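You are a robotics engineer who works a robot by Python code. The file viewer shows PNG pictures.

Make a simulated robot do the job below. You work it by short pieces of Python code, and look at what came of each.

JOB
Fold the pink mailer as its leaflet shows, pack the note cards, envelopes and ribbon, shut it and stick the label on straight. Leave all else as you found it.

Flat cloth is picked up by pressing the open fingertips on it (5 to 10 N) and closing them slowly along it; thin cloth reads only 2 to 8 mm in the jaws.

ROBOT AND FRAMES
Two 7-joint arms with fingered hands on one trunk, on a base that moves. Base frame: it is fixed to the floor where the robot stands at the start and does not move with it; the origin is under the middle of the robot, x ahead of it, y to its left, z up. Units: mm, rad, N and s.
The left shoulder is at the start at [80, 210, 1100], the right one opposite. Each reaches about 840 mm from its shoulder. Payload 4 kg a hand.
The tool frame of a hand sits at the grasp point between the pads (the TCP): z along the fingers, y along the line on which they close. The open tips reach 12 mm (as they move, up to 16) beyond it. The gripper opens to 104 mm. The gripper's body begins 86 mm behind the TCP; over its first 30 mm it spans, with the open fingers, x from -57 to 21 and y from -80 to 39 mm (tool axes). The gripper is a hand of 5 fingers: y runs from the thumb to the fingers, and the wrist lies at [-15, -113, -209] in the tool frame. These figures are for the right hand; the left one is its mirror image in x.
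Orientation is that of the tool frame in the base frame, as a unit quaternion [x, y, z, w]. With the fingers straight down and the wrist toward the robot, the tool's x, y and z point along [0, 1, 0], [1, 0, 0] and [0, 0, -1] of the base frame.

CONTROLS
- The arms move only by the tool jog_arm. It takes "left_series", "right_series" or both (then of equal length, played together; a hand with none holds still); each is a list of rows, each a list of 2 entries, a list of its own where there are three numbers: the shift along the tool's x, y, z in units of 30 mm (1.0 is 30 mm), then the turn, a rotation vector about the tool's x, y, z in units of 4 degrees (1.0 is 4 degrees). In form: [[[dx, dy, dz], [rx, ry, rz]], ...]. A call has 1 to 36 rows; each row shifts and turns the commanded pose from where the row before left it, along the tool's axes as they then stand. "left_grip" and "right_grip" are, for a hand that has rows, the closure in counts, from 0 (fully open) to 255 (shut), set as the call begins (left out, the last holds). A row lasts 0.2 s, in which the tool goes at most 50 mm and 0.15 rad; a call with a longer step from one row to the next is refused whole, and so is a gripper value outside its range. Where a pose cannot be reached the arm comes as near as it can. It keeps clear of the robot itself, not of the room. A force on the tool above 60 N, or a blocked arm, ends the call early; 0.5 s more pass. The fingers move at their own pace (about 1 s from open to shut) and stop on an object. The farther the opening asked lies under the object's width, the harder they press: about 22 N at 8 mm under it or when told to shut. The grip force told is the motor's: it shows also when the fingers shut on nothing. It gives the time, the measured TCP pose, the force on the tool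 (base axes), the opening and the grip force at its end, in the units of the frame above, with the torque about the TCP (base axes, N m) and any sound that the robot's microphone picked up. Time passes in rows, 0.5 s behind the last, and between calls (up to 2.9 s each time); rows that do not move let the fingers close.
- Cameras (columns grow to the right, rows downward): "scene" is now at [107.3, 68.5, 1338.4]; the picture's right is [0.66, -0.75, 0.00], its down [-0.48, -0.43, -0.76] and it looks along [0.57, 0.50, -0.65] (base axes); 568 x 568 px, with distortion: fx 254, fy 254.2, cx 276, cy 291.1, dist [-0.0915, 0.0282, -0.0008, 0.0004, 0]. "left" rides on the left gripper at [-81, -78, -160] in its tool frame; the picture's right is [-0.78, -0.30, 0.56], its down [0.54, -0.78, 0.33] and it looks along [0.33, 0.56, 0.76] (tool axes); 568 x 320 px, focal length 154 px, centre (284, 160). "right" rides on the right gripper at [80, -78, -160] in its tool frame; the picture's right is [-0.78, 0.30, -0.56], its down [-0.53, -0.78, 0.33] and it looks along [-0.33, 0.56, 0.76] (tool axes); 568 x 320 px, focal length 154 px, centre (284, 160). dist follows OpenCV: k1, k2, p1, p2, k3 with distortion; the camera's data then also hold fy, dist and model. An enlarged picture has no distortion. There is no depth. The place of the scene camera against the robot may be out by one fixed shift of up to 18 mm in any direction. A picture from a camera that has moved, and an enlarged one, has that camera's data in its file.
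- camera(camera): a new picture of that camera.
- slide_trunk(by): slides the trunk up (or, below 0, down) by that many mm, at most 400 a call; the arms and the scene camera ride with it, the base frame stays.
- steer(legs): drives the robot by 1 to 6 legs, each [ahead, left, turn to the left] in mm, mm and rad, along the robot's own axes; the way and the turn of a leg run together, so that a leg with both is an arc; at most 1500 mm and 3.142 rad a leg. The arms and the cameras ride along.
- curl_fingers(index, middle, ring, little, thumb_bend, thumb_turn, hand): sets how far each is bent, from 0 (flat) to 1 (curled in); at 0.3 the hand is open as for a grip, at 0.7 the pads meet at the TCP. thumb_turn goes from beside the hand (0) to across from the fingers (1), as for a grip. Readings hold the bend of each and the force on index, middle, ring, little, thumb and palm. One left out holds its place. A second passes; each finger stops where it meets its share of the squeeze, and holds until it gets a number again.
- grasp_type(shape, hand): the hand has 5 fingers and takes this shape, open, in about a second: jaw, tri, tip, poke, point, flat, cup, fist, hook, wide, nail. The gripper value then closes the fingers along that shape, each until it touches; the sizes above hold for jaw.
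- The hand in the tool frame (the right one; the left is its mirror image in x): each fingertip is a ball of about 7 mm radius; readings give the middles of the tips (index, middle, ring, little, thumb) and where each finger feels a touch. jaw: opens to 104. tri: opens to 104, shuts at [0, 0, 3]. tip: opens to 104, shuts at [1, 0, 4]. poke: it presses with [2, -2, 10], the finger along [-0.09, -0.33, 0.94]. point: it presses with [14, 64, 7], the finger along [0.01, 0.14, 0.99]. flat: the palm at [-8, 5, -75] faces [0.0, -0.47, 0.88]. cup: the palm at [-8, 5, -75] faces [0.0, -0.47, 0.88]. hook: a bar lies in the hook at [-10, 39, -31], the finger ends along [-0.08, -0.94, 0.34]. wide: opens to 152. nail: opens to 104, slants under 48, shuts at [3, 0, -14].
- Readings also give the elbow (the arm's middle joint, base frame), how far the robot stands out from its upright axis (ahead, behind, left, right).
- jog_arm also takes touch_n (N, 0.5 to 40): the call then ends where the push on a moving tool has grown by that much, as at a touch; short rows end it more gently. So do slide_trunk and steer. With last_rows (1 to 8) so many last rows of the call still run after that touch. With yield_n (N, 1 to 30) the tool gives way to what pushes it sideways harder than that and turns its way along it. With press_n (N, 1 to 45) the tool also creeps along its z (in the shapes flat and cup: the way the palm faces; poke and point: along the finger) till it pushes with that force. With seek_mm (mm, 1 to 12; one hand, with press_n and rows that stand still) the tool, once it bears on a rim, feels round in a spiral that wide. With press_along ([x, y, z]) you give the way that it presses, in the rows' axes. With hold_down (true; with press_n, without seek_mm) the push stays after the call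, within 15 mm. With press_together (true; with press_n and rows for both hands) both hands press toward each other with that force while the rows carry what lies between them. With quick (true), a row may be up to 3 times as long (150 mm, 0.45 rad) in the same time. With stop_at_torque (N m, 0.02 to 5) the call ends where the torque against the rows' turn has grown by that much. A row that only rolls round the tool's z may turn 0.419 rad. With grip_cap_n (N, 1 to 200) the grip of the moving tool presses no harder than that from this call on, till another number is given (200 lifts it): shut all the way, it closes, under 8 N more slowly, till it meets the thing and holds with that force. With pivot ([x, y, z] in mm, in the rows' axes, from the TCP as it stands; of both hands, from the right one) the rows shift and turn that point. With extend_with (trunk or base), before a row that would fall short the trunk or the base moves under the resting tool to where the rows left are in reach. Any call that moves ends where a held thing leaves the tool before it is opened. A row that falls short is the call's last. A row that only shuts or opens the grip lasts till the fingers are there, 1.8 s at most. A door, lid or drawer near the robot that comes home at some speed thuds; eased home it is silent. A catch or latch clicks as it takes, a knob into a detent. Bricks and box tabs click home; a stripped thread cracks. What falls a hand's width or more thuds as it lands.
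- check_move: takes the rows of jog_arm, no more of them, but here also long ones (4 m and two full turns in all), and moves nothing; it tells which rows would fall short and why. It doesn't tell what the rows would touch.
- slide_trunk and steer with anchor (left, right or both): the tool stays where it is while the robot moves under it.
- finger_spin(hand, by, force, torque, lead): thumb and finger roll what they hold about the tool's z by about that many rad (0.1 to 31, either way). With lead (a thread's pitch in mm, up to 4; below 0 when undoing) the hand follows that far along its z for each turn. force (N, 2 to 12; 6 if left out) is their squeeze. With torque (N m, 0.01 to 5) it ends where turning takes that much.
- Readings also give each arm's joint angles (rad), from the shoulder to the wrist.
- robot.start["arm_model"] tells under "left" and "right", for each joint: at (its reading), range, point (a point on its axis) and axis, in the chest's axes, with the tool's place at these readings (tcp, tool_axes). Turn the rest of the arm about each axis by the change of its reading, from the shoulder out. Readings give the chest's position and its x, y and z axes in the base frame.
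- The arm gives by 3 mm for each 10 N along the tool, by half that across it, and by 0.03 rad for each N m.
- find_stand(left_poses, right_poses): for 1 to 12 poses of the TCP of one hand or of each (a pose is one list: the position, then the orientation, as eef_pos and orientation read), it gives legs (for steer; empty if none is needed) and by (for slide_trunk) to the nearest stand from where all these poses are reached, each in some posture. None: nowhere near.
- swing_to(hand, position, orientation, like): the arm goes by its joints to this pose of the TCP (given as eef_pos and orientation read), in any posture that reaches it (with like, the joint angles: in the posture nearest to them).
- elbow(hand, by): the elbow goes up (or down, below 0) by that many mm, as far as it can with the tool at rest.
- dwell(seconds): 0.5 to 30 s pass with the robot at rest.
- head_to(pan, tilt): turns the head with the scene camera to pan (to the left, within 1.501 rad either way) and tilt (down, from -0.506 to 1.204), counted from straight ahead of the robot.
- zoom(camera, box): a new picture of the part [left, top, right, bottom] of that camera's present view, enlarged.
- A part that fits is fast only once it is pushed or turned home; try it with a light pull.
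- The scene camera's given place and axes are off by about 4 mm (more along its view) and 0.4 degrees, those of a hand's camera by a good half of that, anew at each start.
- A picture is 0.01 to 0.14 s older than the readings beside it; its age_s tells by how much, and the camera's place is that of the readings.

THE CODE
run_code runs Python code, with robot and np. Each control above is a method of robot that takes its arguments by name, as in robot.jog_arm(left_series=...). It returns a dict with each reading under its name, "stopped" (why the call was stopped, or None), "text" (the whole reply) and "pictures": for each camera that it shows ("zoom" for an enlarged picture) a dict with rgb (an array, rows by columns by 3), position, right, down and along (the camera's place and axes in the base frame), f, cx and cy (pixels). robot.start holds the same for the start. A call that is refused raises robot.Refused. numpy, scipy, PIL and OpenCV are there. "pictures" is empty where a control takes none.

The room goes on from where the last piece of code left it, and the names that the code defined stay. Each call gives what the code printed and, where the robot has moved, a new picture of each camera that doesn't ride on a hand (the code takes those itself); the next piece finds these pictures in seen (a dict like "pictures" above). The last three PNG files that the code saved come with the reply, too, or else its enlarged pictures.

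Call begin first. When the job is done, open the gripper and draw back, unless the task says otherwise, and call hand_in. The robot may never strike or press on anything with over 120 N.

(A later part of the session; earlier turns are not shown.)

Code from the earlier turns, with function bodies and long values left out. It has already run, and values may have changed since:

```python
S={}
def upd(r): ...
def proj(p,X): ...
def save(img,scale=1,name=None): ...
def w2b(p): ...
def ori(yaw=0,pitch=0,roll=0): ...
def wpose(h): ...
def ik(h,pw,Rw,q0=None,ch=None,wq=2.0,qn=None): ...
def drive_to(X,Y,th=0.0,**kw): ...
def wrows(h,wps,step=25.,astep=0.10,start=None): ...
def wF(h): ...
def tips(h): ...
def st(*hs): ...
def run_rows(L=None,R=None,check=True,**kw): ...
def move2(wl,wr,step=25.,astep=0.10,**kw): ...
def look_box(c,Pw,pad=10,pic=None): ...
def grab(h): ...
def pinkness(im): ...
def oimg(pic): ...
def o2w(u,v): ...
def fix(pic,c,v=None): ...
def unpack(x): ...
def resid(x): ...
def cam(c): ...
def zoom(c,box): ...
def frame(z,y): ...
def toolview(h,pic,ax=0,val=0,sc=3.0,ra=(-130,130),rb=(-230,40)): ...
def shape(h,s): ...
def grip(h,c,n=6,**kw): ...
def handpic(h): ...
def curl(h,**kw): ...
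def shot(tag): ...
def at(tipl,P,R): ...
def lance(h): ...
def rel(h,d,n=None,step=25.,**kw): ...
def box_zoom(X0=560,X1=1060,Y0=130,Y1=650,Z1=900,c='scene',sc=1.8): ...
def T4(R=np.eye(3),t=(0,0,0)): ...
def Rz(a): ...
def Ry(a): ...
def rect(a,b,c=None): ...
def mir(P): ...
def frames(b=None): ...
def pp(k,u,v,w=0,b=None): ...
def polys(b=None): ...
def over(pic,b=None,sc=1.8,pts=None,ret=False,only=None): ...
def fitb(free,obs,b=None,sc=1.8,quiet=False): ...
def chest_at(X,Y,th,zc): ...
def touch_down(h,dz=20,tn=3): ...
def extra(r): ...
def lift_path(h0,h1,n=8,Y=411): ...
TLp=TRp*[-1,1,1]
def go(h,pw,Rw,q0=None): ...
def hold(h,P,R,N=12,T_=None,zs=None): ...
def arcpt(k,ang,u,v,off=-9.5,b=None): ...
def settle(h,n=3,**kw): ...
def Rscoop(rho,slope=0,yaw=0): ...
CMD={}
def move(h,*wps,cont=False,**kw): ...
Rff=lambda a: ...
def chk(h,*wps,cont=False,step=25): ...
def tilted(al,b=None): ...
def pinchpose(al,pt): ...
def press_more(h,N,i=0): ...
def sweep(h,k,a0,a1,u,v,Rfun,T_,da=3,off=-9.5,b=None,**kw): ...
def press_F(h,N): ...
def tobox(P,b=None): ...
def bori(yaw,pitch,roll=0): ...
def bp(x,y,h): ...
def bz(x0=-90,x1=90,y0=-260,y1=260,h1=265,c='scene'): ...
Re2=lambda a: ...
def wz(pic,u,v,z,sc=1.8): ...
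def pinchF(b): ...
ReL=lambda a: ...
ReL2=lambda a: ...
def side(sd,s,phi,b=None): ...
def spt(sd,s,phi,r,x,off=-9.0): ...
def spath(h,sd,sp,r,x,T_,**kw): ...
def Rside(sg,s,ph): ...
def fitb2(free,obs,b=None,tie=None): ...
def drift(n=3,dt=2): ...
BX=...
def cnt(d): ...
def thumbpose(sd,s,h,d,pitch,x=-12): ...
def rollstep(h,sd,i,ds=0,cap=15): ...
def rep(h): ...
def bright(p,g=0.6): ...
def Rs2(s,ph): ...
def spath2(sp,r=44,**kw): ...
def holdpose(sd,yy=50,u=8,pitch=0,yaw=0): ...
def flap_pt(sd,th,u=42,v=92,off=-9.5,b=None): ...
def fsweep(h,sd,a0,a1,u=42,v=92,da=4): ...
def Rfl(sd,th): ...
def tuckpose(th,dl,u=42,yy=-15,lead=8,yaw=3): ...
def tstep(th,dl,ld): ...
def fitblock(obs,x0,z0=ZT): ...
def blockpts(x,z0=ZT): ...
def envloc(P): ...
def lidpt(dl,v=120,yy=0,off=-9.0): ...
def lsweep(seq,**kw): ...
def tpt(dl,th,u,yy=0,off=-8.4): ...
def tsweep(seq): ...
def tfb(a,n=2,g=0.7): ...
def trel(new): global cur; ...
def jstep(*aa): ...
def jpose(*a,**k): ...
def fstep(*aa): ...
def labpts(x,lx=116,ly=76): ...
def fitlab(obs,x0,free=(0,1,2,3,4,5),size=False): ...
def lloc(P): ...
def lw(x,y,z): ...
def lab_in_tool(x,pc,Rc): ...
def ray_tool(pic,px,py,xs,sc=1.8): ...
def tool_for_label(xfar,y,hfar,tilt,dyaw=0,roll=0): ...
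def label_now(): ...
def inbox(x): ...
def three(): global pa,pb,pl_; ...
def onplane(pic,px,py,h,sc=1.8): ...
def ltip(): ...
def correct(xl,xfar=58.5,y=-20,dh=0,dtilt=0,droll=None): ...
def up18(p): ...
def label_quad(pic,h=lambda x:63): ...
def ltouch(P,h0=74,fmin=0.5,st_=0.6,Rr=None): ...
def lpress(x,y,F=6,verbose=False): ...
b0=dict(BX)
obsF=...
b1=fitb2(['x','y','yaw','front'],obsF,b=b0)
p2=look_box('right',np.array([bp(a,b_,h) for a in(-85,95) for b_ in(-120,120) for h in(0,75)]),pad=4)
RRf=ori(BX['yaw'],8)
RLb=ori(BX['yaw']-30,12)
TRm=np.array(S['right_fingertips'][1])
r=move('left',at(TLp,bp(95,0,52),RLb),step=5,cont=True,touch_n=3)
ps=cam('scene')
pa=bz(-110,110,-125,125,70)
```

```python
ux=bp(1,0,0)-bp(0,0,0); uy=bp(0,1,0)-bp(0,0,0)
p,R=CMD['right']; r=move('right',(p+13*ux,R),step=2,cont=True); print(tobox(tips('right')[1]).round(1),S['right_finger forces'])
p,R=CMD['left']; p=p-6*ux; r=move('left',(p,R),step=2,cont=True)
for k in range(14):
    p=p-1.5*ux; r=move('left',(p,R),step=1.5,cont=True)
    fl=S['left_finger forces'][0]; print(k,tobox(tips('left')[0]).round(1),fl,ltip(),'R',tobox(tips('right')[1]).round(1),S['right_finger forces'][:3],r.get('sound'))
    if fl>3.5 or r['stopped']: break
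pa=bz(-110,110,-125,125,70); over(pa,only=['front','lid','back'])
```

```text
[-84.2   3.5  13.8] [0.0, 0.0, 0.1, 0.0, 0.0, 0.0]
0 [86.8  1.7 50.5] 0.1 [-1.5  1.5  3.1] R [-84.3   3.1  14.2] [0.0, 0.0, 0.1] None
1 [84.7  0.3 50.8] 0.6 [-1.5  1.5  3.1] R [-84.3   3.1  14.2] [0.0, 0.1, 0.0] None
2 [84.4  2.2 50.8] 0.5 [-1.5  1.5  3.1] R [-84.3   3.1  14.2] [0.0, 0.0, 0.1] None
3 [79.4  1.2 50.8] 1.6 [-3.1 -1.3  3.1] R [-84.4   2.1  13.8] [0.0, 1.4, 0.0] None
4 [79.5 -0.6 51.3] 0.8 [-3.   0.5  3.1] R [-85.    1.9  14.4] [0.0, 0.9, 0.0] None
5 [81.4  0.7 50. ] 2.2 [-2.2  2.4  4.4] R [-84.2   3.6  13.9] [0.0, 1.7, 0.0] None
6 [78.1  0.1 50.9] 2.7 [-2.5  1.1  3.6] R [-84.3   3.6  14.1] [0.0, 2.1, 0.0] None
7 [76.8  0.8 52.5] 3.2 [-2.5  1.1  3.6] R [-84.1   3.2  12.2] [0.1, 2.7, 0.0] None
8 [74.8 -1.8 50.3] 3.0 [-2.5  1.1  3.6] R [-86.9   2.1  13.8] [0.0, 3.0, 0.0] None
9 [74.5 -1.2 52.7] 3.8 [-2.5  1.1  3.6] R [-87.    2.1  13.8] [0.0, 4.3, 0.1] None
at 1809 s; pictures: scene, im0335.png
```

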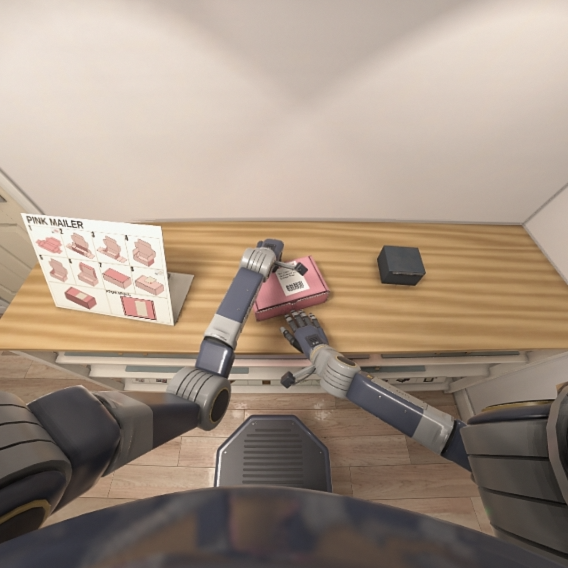

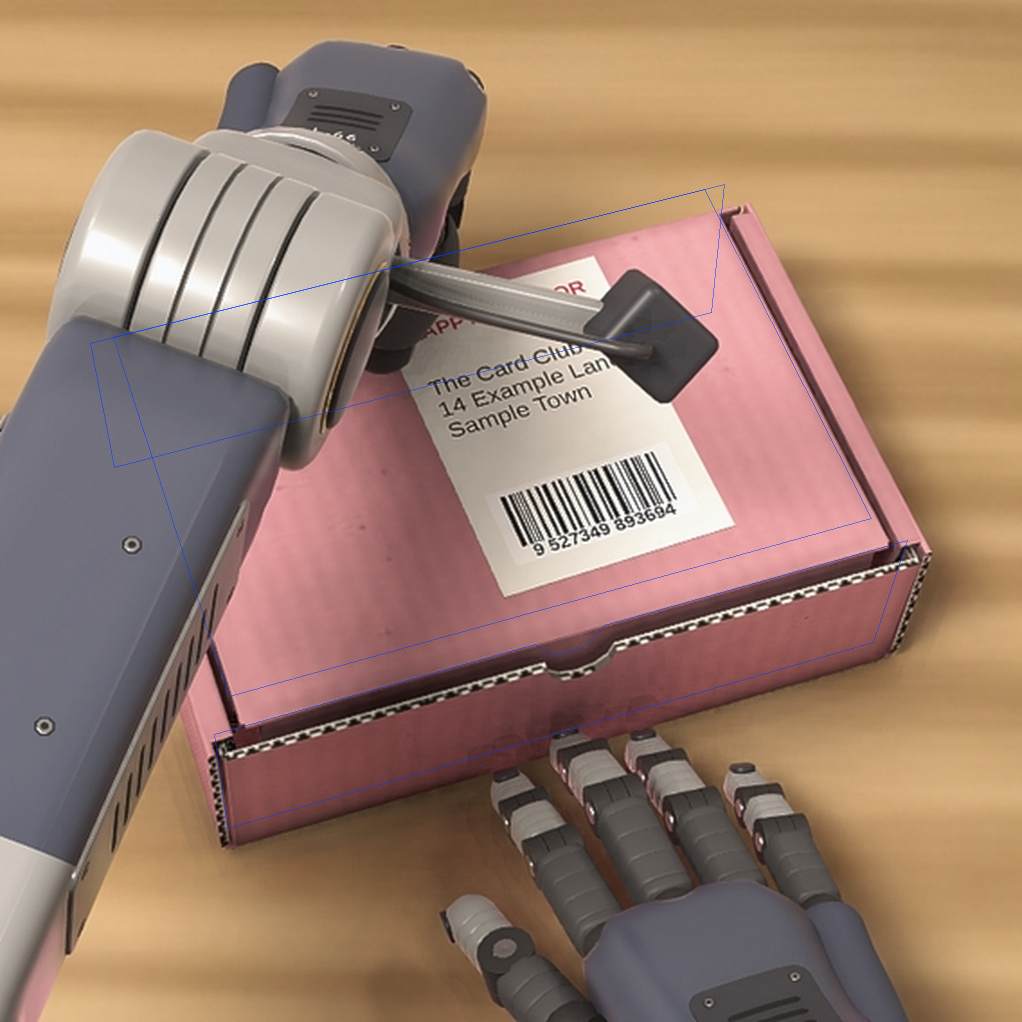

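```python
for k in range(8):
    p=p-1.2*ux; r=move('left',(p,R),step=1.5,cont=True)
    fl=S['left_finger forces'][0]; print(k,tobox(tips('left')[0]).round(1),fl,ltip(),'R',tobox(tips('right')[1]).round(1),S['right_finger forces'][:3],r.get('sound'))
    if fl>6 or r['stopped']: break
upd(robot.dwell(seconds=2.0))
pa=bz(-110,110,-125,125,70); save(up18(pa))
r=move('left',(p+22*ux,R),step=2,cont=True); print(S['left_finger forces'])
upd(robot.dwell(seconds=2.0))
pa=bz(-110,110,-125,125,70); save(up18(pa))
```

```text
0 [72.9 -0.6 51.8] 4.4 [-2.5  1.1  3.6] R [-85.2   2.   12.5] [0.1, 4.0, 0.1] None
1 [72.5 -0.3 51.3] 3.9 [-1.9  1.3  3.8] R [-85.4   2.   12.2] [0.1, 4.0, 0.1] None
2 [71.6 -0.1 52.2] 5.1 [-1.9  1.3  3.8] R [-85.3   2.   12.6] [0.0, 4.3, 0.0] None
3 [70.2  0.3 53.7] 6.2 [-2.4  0.7  2.4] R [-87.1   1.7  14.4] [0.0, 5.4, 0.0] None
[0.1, 0.0, 0.0, 0.0, 0.0, 0.0]
at 1819 s; pictures: scene, im0336.png, im0337.png
```

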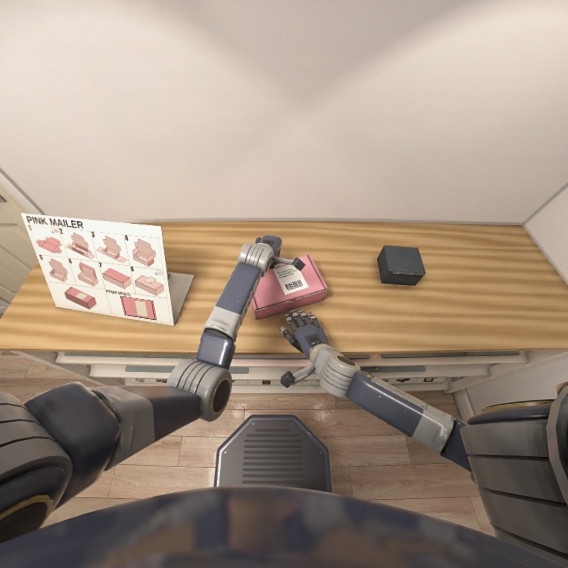

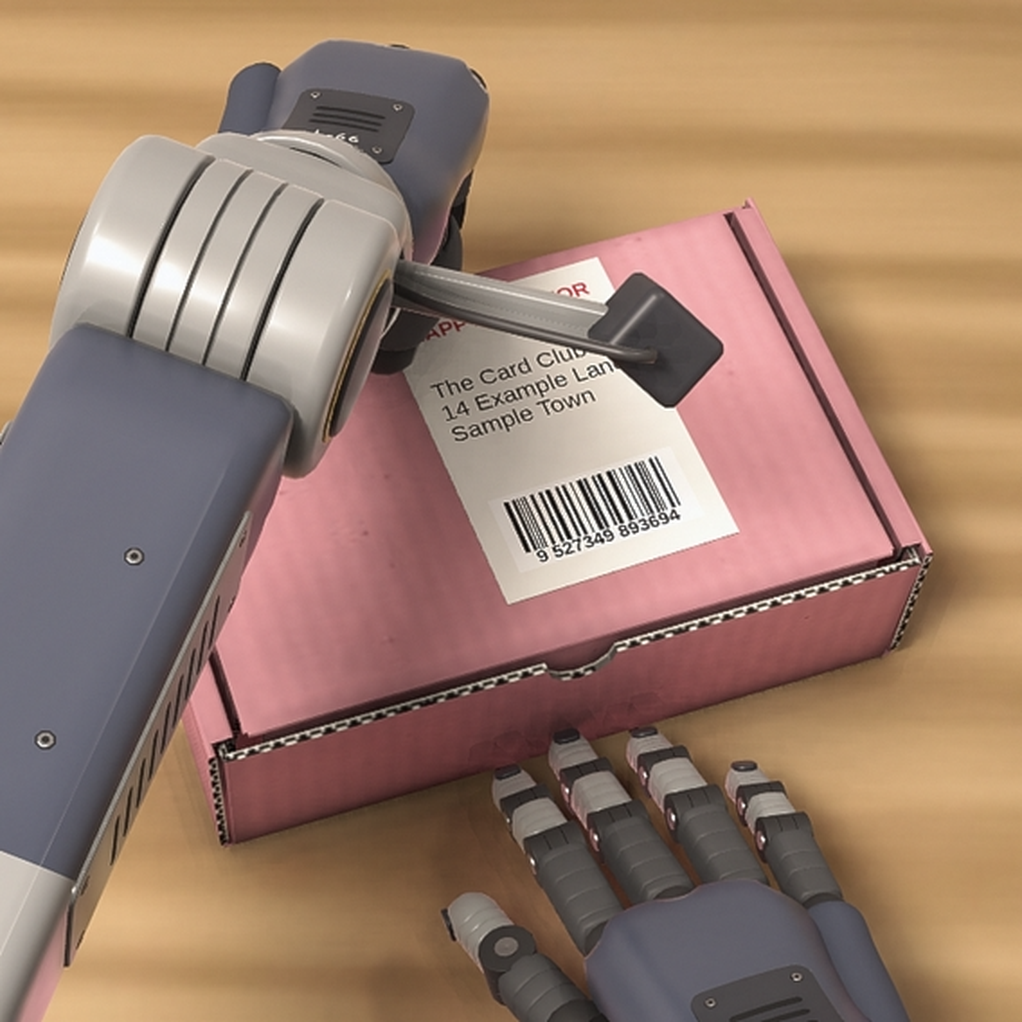

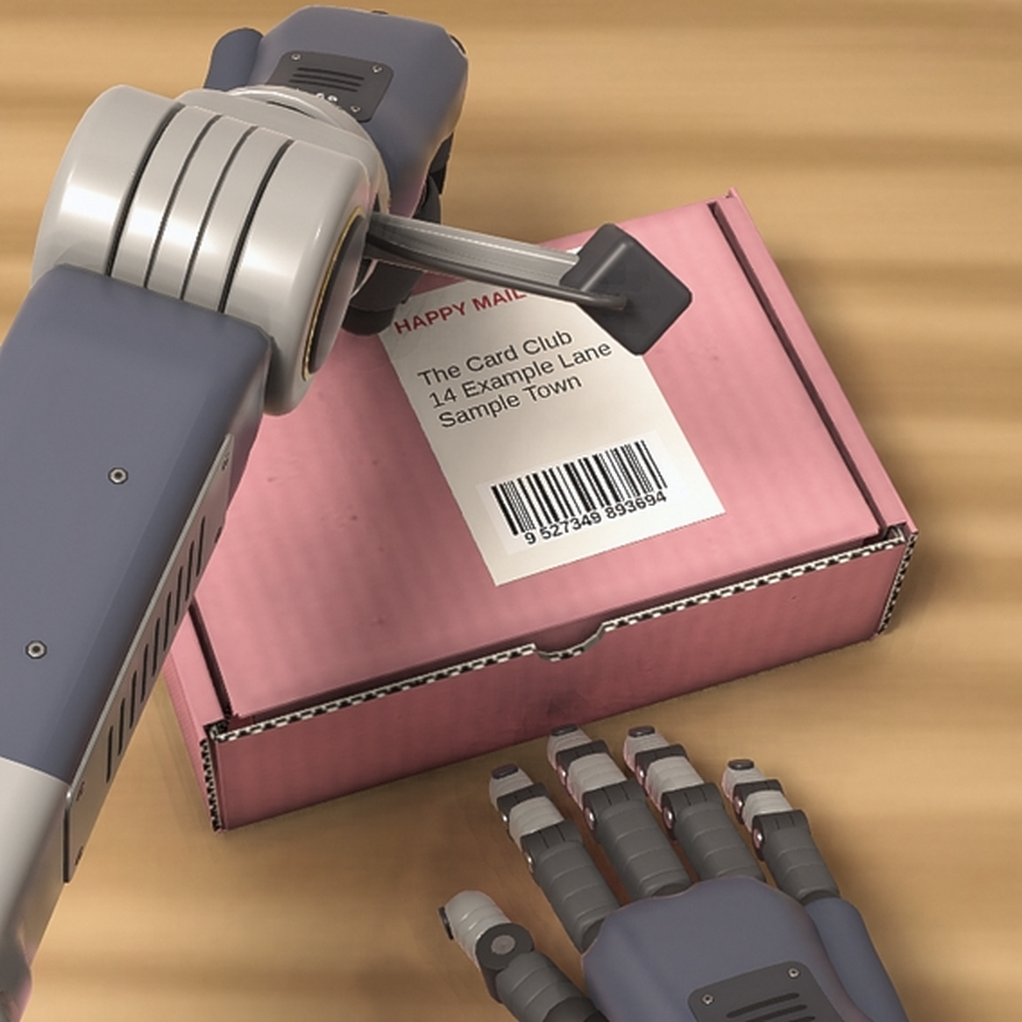

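```python
p,R=CMD['right']; r=move('right',(p-25*ux,R),(p-40*ux+[0,-20,70],R),step=8,cont=True); print(r['stopped'])
p,R=CMD['left']; r=move('left',(p+[0,0,50],R),step=6,cont=True)
RLb=ori(BX['yaw']-50,19)
r=move('left',at(TLp,bp(-50,25,100),RLb),step=12,cont=True); st()
r=move('left',at(TLp,bp(-50,25,78),RLb),step=4,cont=True)
p,R=CMD['left']
for k in range(16):
    p=p+[0,0,-1.2]; r=move('left',(p,R),step=1.5,cont=True)
    fl=S['left_finger forces'][0]; print(k,tobox(tips('left')[0]).round(1),fl,ltip(),r.get('sound'))
    if fl>4 or r['stopped']: break
r=move('left',(p+[0,0,30],R),step=5,cont=True)
r=move('left',at(TLp,bp(-30,150,140),RLb),step=12,cont=True)
pa=bz(-90,90,-125,125,70); save(up18(pa))
```

```text
None
 left: p=[745.3 404.3 925.4] z=[ 0.28 -0.17 -0.95] y=[ 0.8  -0.51  0.33] F=[ 0.9 -0.9 -0.4] w=0.0 q=[-0.64  0.12  0.21  1.64  0.13 -0.79 -0.19] ff=[0.0, 0.0, 0.0, 0.0, 0.0, 0.0]
 right: p=[581.1 318.6 872.7] z=[ 0.13  0.05 -0.99] y=[0.94 0.3  0.14] F=[ 0.2  0.  -0.4] w=0.1 q=[-1.45 -0.76  0.52  2.04 -0.3  -0.81  1.  ] ff=[0.0, 0.0, 0.1, 0.0, 0.1, 0.1]
0 [-50.1  27.5  75.8] 0.0 [-1.  -0.3  2.8] None
1 [-50.7  27.   75.1] 0.0 [-1.  -0.3  2.8] None
2 [-50.3  26.6  73.5] 0.0 [-1.  -0.3  2.8] None
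3 [-50.3  26.7  73.1] 0.3 [-1.  -0.3  2.8] None
4 [-51.8  25.4  71.2] 0.8 [-3.5 -1.6  2.5] None
5 [-49.5  25.   70. ] 0.7 [-1.6  0.7  2.6] None
6 [-50.6  22.4  68.3] 0.8 [-2.6  2.2  3.8] None
7 [-51.4  27.6  66.6] 0.5 [-1.8 -1.9  2.4] None
8 [-52.8  27.1  66.5] 1.0 [-3.  -2.3  1.8] None
9 [-50.7  25.5  64.4] 1.7 [-2.2 -0.9  3. ] None
10 [-50.7  25.5  64.2] 3.2 [-2.2 -0.9  3. ] None
11 [-51.8  23.8  65.7] 6.4 [-2.4  1.4  3.3] None
at 1841 s; pictures: scene, im0338.png
```

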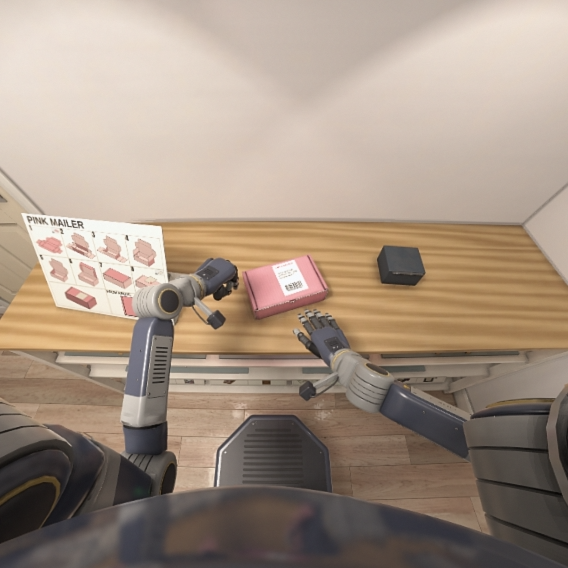

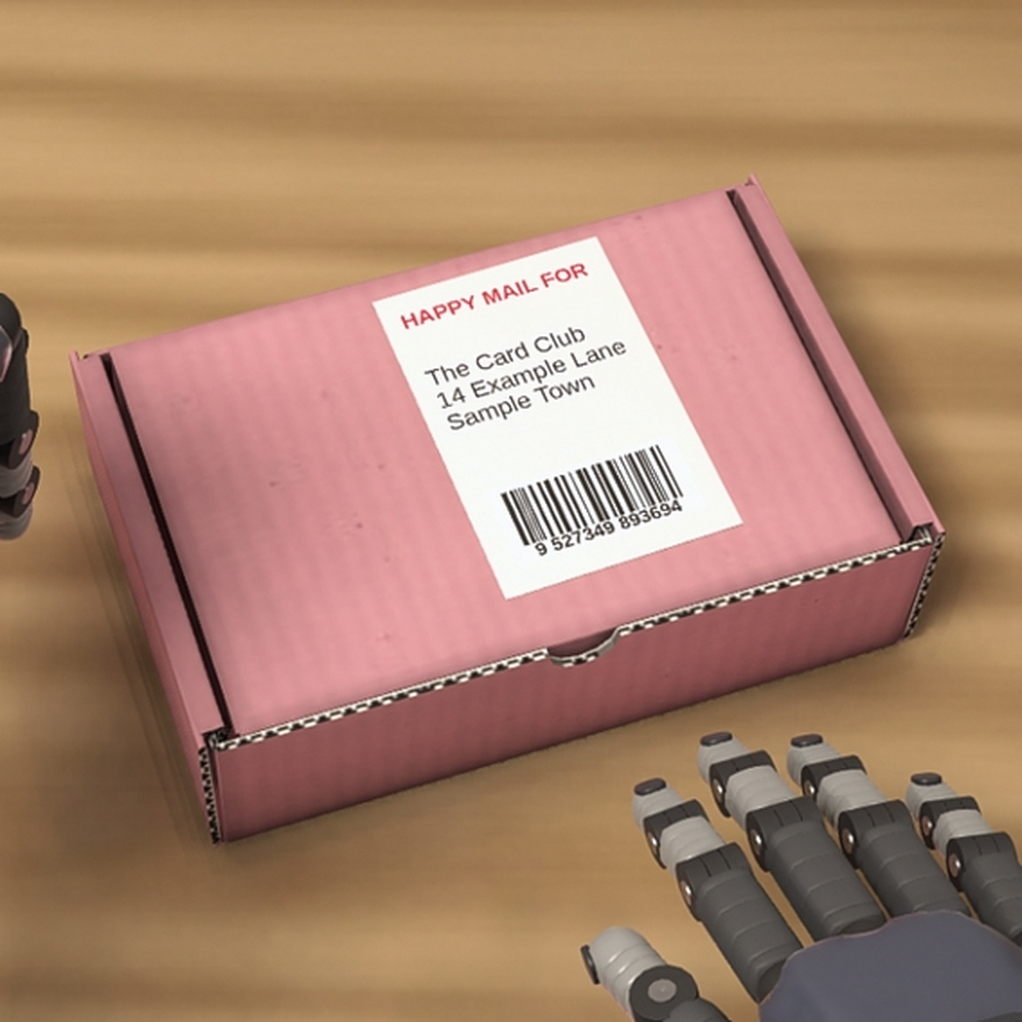

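```python
obsF=[(pa,1.8,'front',63,-110.5,221,746),(pa,1.8,'front',63,110.5,929,539),(pa,1.8,'front',0,-110.5,223,841),(pa,1.8,'front',0,110.5,900,644)]
BX.update(fitb2(['x','y','yaw','front'],obsF)); BX['back']=90.5; BX['lid']=91.5
def onlid(pic,px,py):
    P=onplane(pic,px,py,62); h=62.5+(P[0]-70)*(4.0/140); return onplane(pic,px,py,h)
Q=np.array([onlid(pa,*c) for c in[(372,302),(597,236),(743,524),(507,599)]]); print(Q, Q.mean(0))
ang=lambda a,b: np.degrees(np.arctan2(b[1]-a[1],b[0]-a[0]))
print('label sides',ang(Q[3],Q[0]),ang(Q[2],Q[1]),'ends',ang(Q[1],Q[0])-90,ang(Q[2],Q[3])-90)
E=[onlid(pa,*c) for c in[(110,354),(232,731),(726,192),(901,541)]]; print(E,'lid sides',ang(E[1],E[0]),ang(E[3],E[2]),'lid back',ang(E[2],E[0])-90)
Pb=np.array([bp(a,b_,h) for a in(-80,80) for b_ in(-120,120) for h in(0,68)])
p1=look_box('left',Pb,pad=4); over(p1,only=['front','lid','sL','sR'])
p2=look_box('right',Pb,pad=4); over(p2,only=['front','lid','sL','sR'])
over(pa,only=['front','lid','sL','sR','back'])
```

```text
{'x': 801.5, 'y': 395.4, 'yaw': 18.1, 'front': 88.8} res [5.7 4.3 4.4 2.8]
[[ 63.6  19.9  62.3]
 [ 66.4 -56.8  62.4]
 [-48.8 -60.3  59.1]
 [-51.4  15.5  59. ]] [  7.45 -20.42  60.7 ]
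label sides 2.191117575589019 1.7402218772567666 ends 2.0907036920498854 1.9645203833134275
[array([ 69.6, 103.5,  62.5]), array([-68. , 104.3,  58.5]), array([  70.4, -103. ,   62.5]), array([ -68.9, -102.9,   58.5])] lid sides -0.33311124392136543 -0.041131205793772 lid back 0.2219680111292206
at 1841 s; pictures: im0339.png, im0340.png, im0341.png
```

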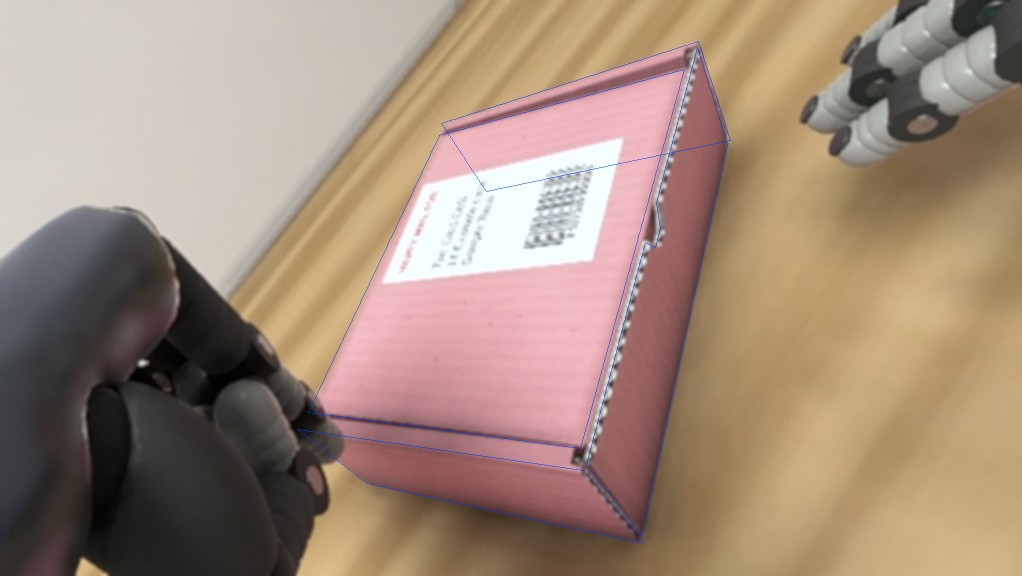

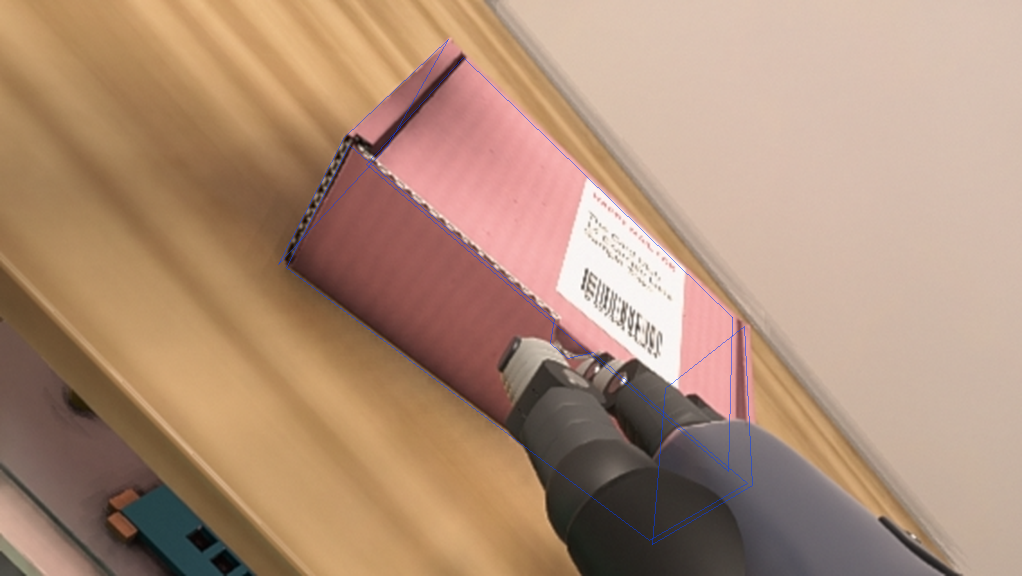

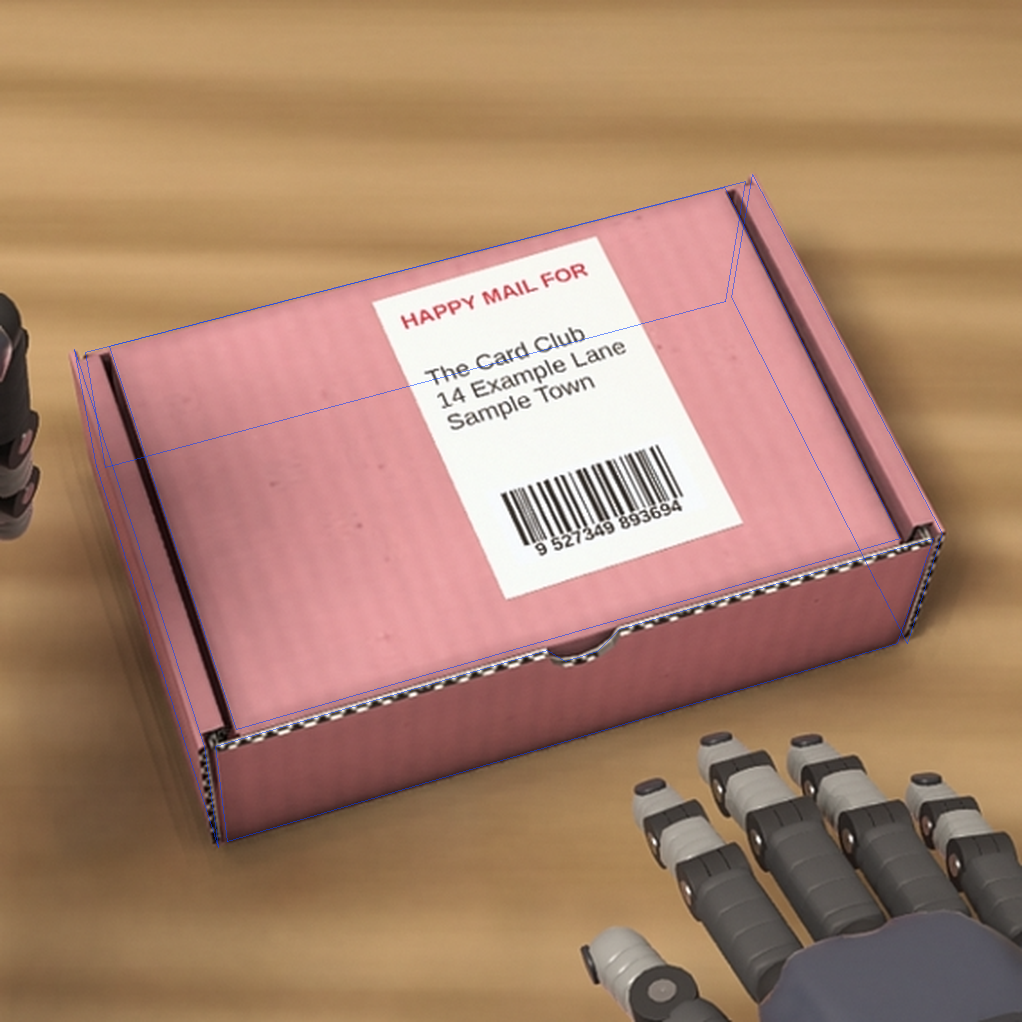

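```python
ux=bp(1,0,0)-bp(0,0,0); uy=bp(0,1,0)-bp(0,0,0)
RLb=ori(BX['yaw']-55,12)
r=move('left',at(TLp,bp(50,34,100),RLb),at(TLp,bp(50,34,75),RLb),step=10,cont=True)
p,R=CMD['left']; p=p.copy(); n=0
for k in range(50):
    f=S['left_finger forces'][0]
    if f<0.5: p=p+[0,0,-0.6]
    elif f>1.8: p=p+[0,0,0.3]
    else: p=p-1.5*uy; n+=1
    r=move('left',(p,R),step=2,cont=True)
    if n: print(n,tobox(tips('left')[0]).round(1),S['left_finger forces'][0],wF('left').round(1))
    if tobox(tips('left')[0])[1]<11 or r['stopped']: break
r=move('left',(p+[0,0,30],R),step=5,cont=True)
r=move('left',at(TLp,bp(-30,160,140),RLb),step=12,cont=True)
pa2=bz(-90,90,-125,125,70); save(up18(pa2))
```

```text
1 [48.8 33.3 69.3] 1.0 [0.1 0.6 1.1]
2 [50.  32.9 69.2] 2.5 [-0.3  0.5  2.4]
2 [51.8 30.3 69.4] 2.4 [-0.8  0.3  2.4]
2 [51.6 30.3 69.5] 2.1 [-0.3  0.1  2.1]
2 [51.  31.2 69.6] 0.9 [ 0.1 -1.2  0.9]
3 [51.3 30.3 71.1] 0.1 [ 0.1 -0.  -0.5]
3 [50.1 31.2 70.3] 0.4 [-0.7  0.2  0.4]
3 [49.1 30.9 69.9] 0.4 [1.  0.5 0.7]
3 [49.5 31.2 69.1] 2.1 [-0.1  0.5  1.1]
3 [49.5 31.4 68.7] 1.9 [-0.5 -0.7  2.8]
3 [51.2 29.2 70. ] 3.1 [-0.6  1.2  3.5]
3 [50.6 27.7 70.1] 3.6 [-0.4  0.9  3.4]
3 [51.5 26.7 70.8] 2.3 [0.1 0.3 2. ]
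3 [50.5 27.2 70.9] 1.9 [-0.5  0.1  1.6]
3 [49.1 29.2 68.3] 0.9 [0.4 0.2 0.5]
4 [49.  28.2 68.9] 0.0 [-0.3 -0.4  0.5]
4 [48.2 27.8 69.1] 1.5 [-0.5  1.4  1.1]
5 [49.7 26.9 70.2] 2.1 [-0.6  0.8  1.8]
5 [49.8 26.8 69.9] 2.2 [-0.8  0.5  2.6]
5 [49.7 26.7 69.9] 1.2 [-0.8  2.2  0.3]
6 [50.8 23.  69.7] 1.6 [ 0.6 -0.9  1.5]
7 [50.8 24.5 69.4] 1.7 [ 0.5 -0.   1.5]
8 [47.8 22.4 71.2] 1.5 [0.7 0.5 1.2]
9 [49.3 21.1 69.2] 2.0 [-0.3  0.9  2.4]
9 [49.9 20.3 70.7] 2.1 [-0.8 -0.3  2.9]
9 [51.2 18.5 70.6] 0.4 [-0.4  0.1  0.1]
9 [50.5 18.7 71.2] 0.7 [-0.1 -0.7  1. ]
10 [49.6 21.6 68.2] 2.6 [-0.   0.3  2.5]
10 [49.4 20.3 68.5] 1.8 [-1.  -0.1  1.2]
11 [49.8 19.7 68.2] 2.2 [-0.4  0.1  2.2]
11 [49.2 18.9 70. ] 1.0 [-0.2  0.1  1.6]
12 [49.6 15.2 69.4] 1.9 [-0.6  0.3  1. ]
12 [49.4 16.6 70.9] 1.9 [ 1. -1.  1.]
12 [49.5 16.3 70.9] 1.7 [0.6 0.4 1.2]
13 [49.1 14.  72.1] 0.0 [ 0.3  0.6 -0.1]
13 [47.7 14.5 69.8] 0.1 [ 0.6 -0.3 -0.5]
13 [48.3 13.7 69.4] 0.4 [ 0.2  0.9 -0.1]
13 [49.5 14.9 70.2] 1.4 [-0.5  0.1  1.9]
14 [50.5 11.8 70.5] 1.5 [-1.2  0.2  1.8]
15 [50.5 10.4 70.3] 1.9 [-1.3  0.2  1.1]
at 1876 s; pictures: scene, im0342.png
```

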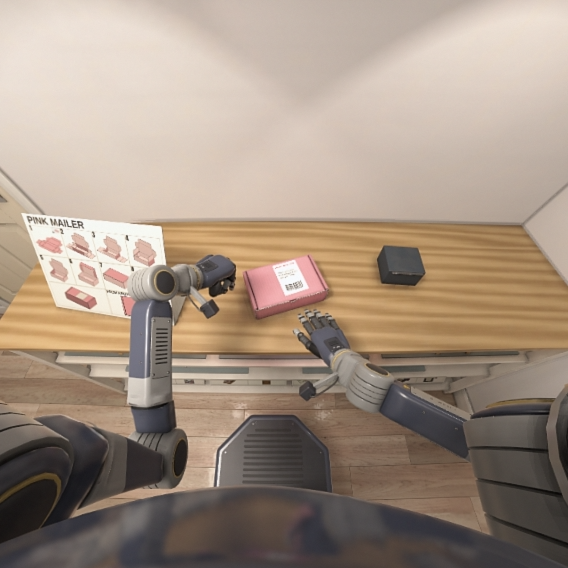

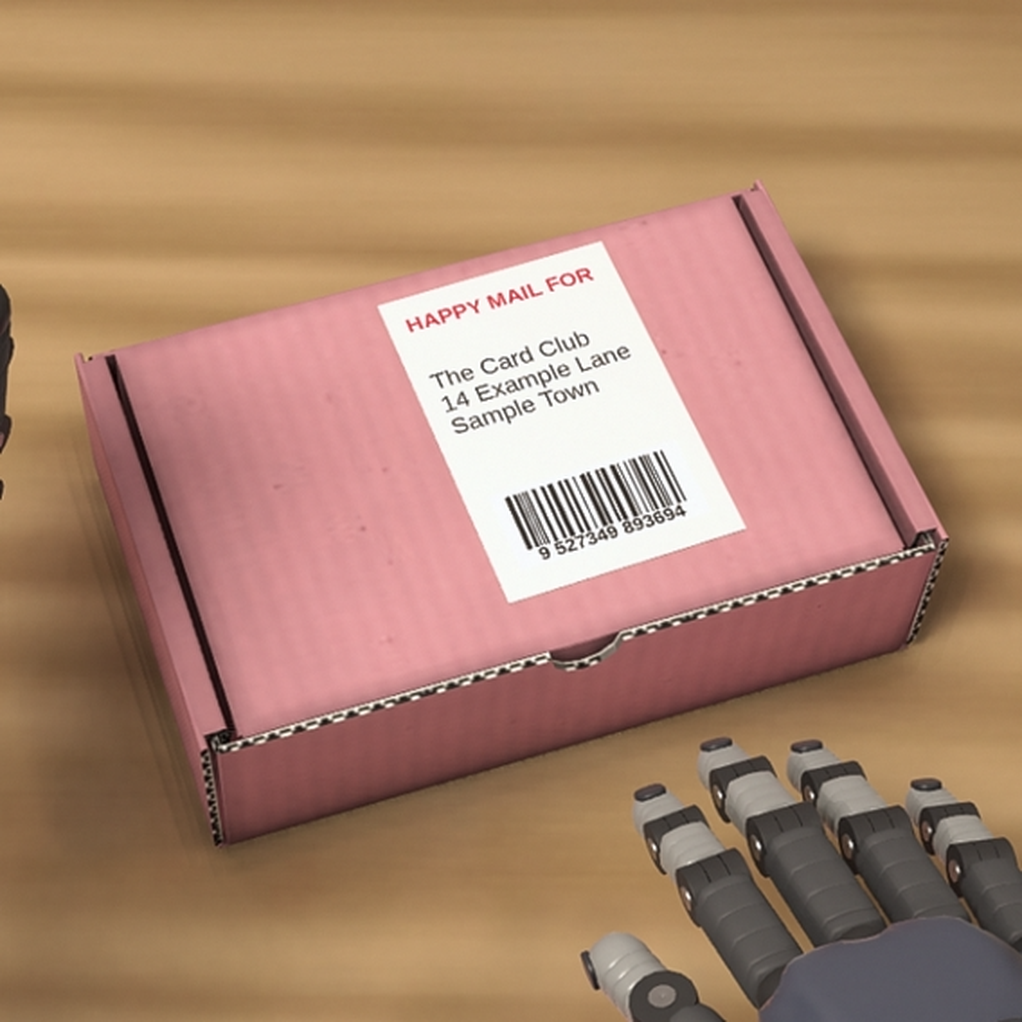

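```python
p,R=CMD['right']; move('right',(p+[0,-60,70],ori(5,15)),step=12,cont=True)
r=drive_to(20,400,0.0)
shape('left','jaw'); shape('right','jaw')
CMD['left']=wpose('left'); CMD['right']=wpose('right')
r=grip('left',0,n=4); r=grip('right',0,n=4,grip_cap_n=200); st()
upd(robot.dwell(seconds=15.0))
ps=cam('scene'); save(up18(ps))
pa=bz(-95,95,-130,130,70); save(up18(pa))
# compare dispenser and leaflet with their places noted at the start
pts=[[681,732,820],[829,709,1083],[828,-55,893],[828,63,893]]
over(ps,only=[''],pts=np.array(pts,float))
```

```text
robot (array([ 22.5 , 400.25]), 0.0) None
 left: p=[503.  505.5 966.2] z=[ 0.16 -0.12 -0.98] y=[ 0.78 -0.59  0.2 ] F=[-0.2  0.1  0.3] w=96.4 q=[-0.37  0.12  0.4   1.86  0.47 -1.28 -0.65] ff=[0.0, 0.1, 0.1, 0.0, 0.1, 0.0]
 right: p=[359.4 225.  941.9] z=[ 0.26  0.02 -0.97] y=[0.96 0.09 0.26] F=[-0.1 -0.5  0.5] w=102.8 q=[-1.19 -0.91  0.43  2.27 -0.47 -0.85  1.14] ff=[0.0, 0.1, 0.0, 0.0, 0.0, 0.0]
at 1900 s; pictures: scene, im0343.png, im0344.png, im0345.png
```

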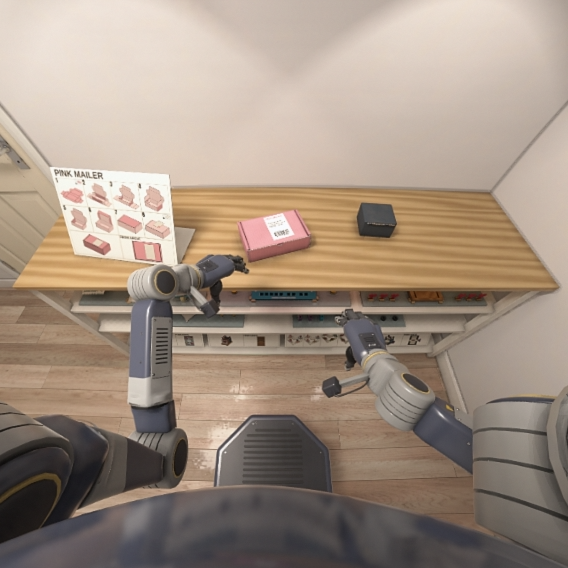

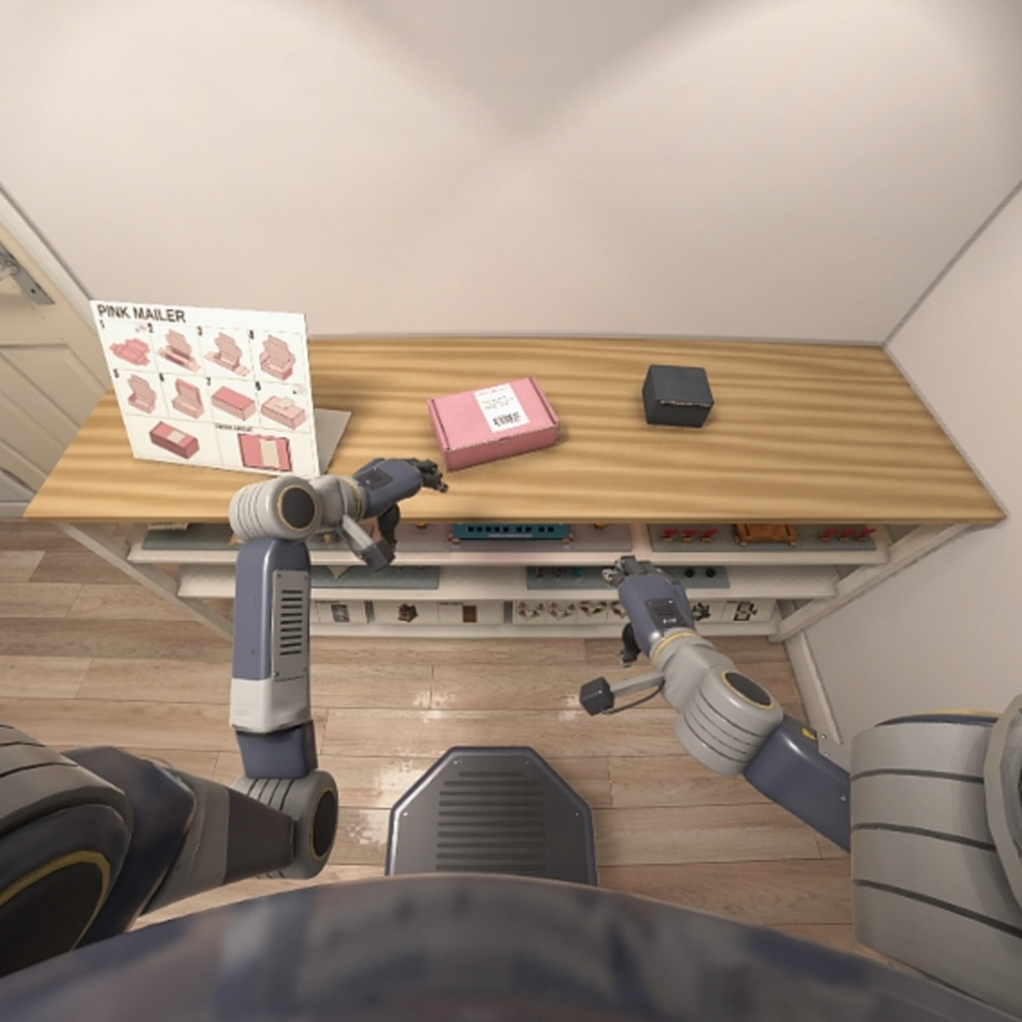

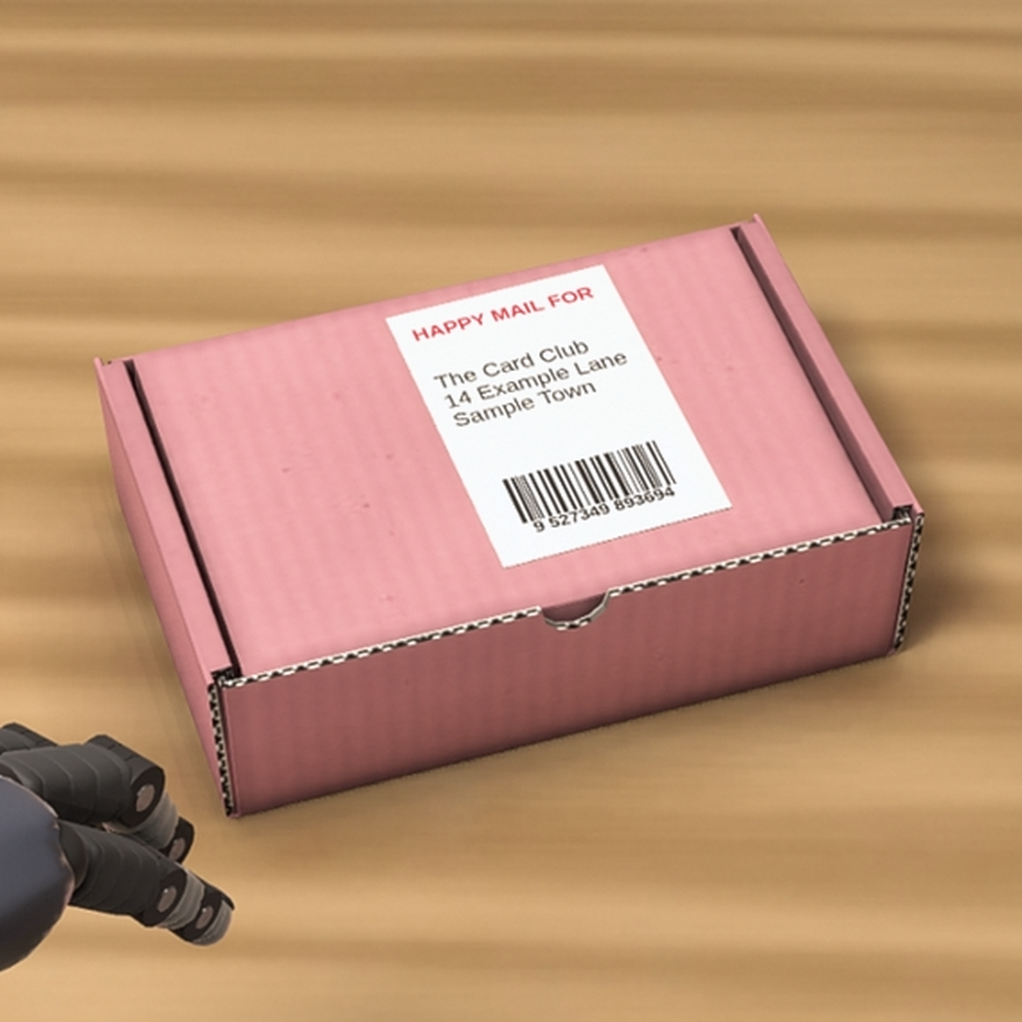

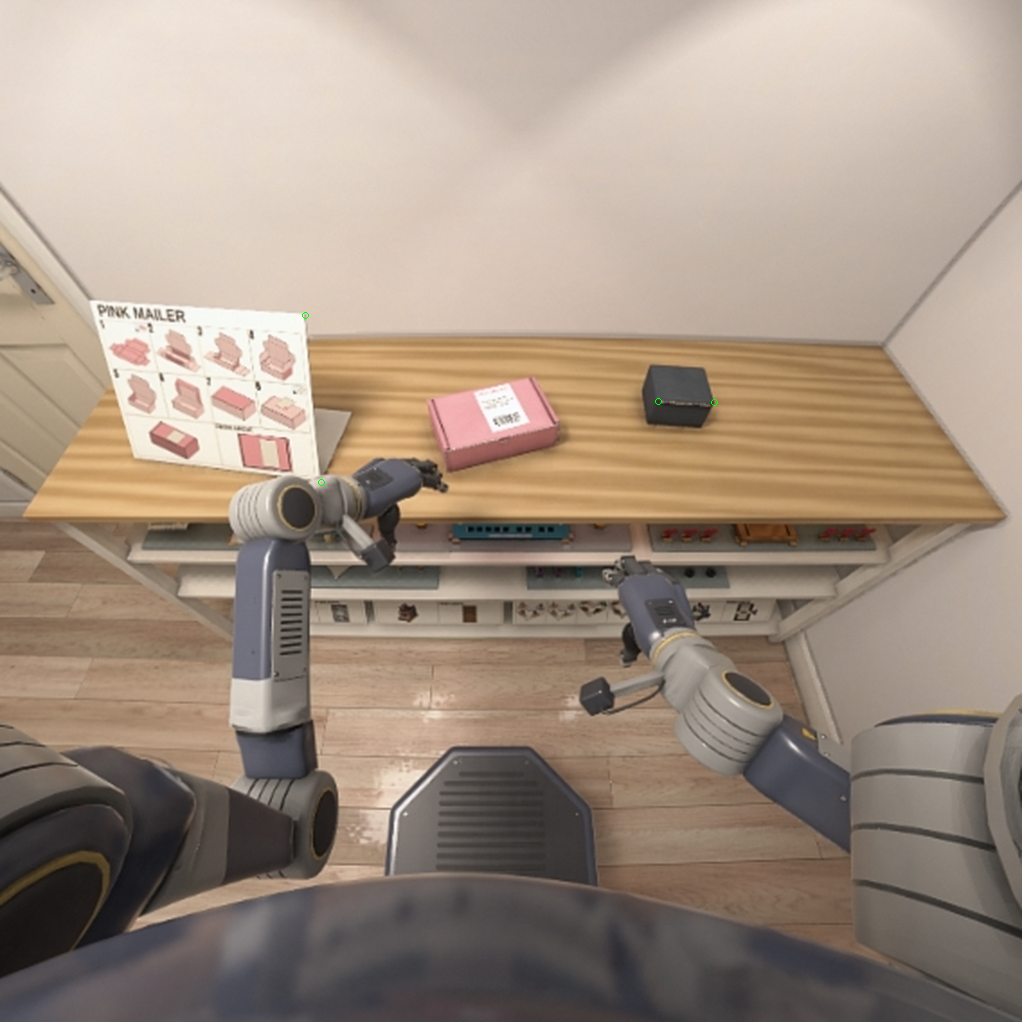

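Request:
hand_in()

```text
Handed in.
```

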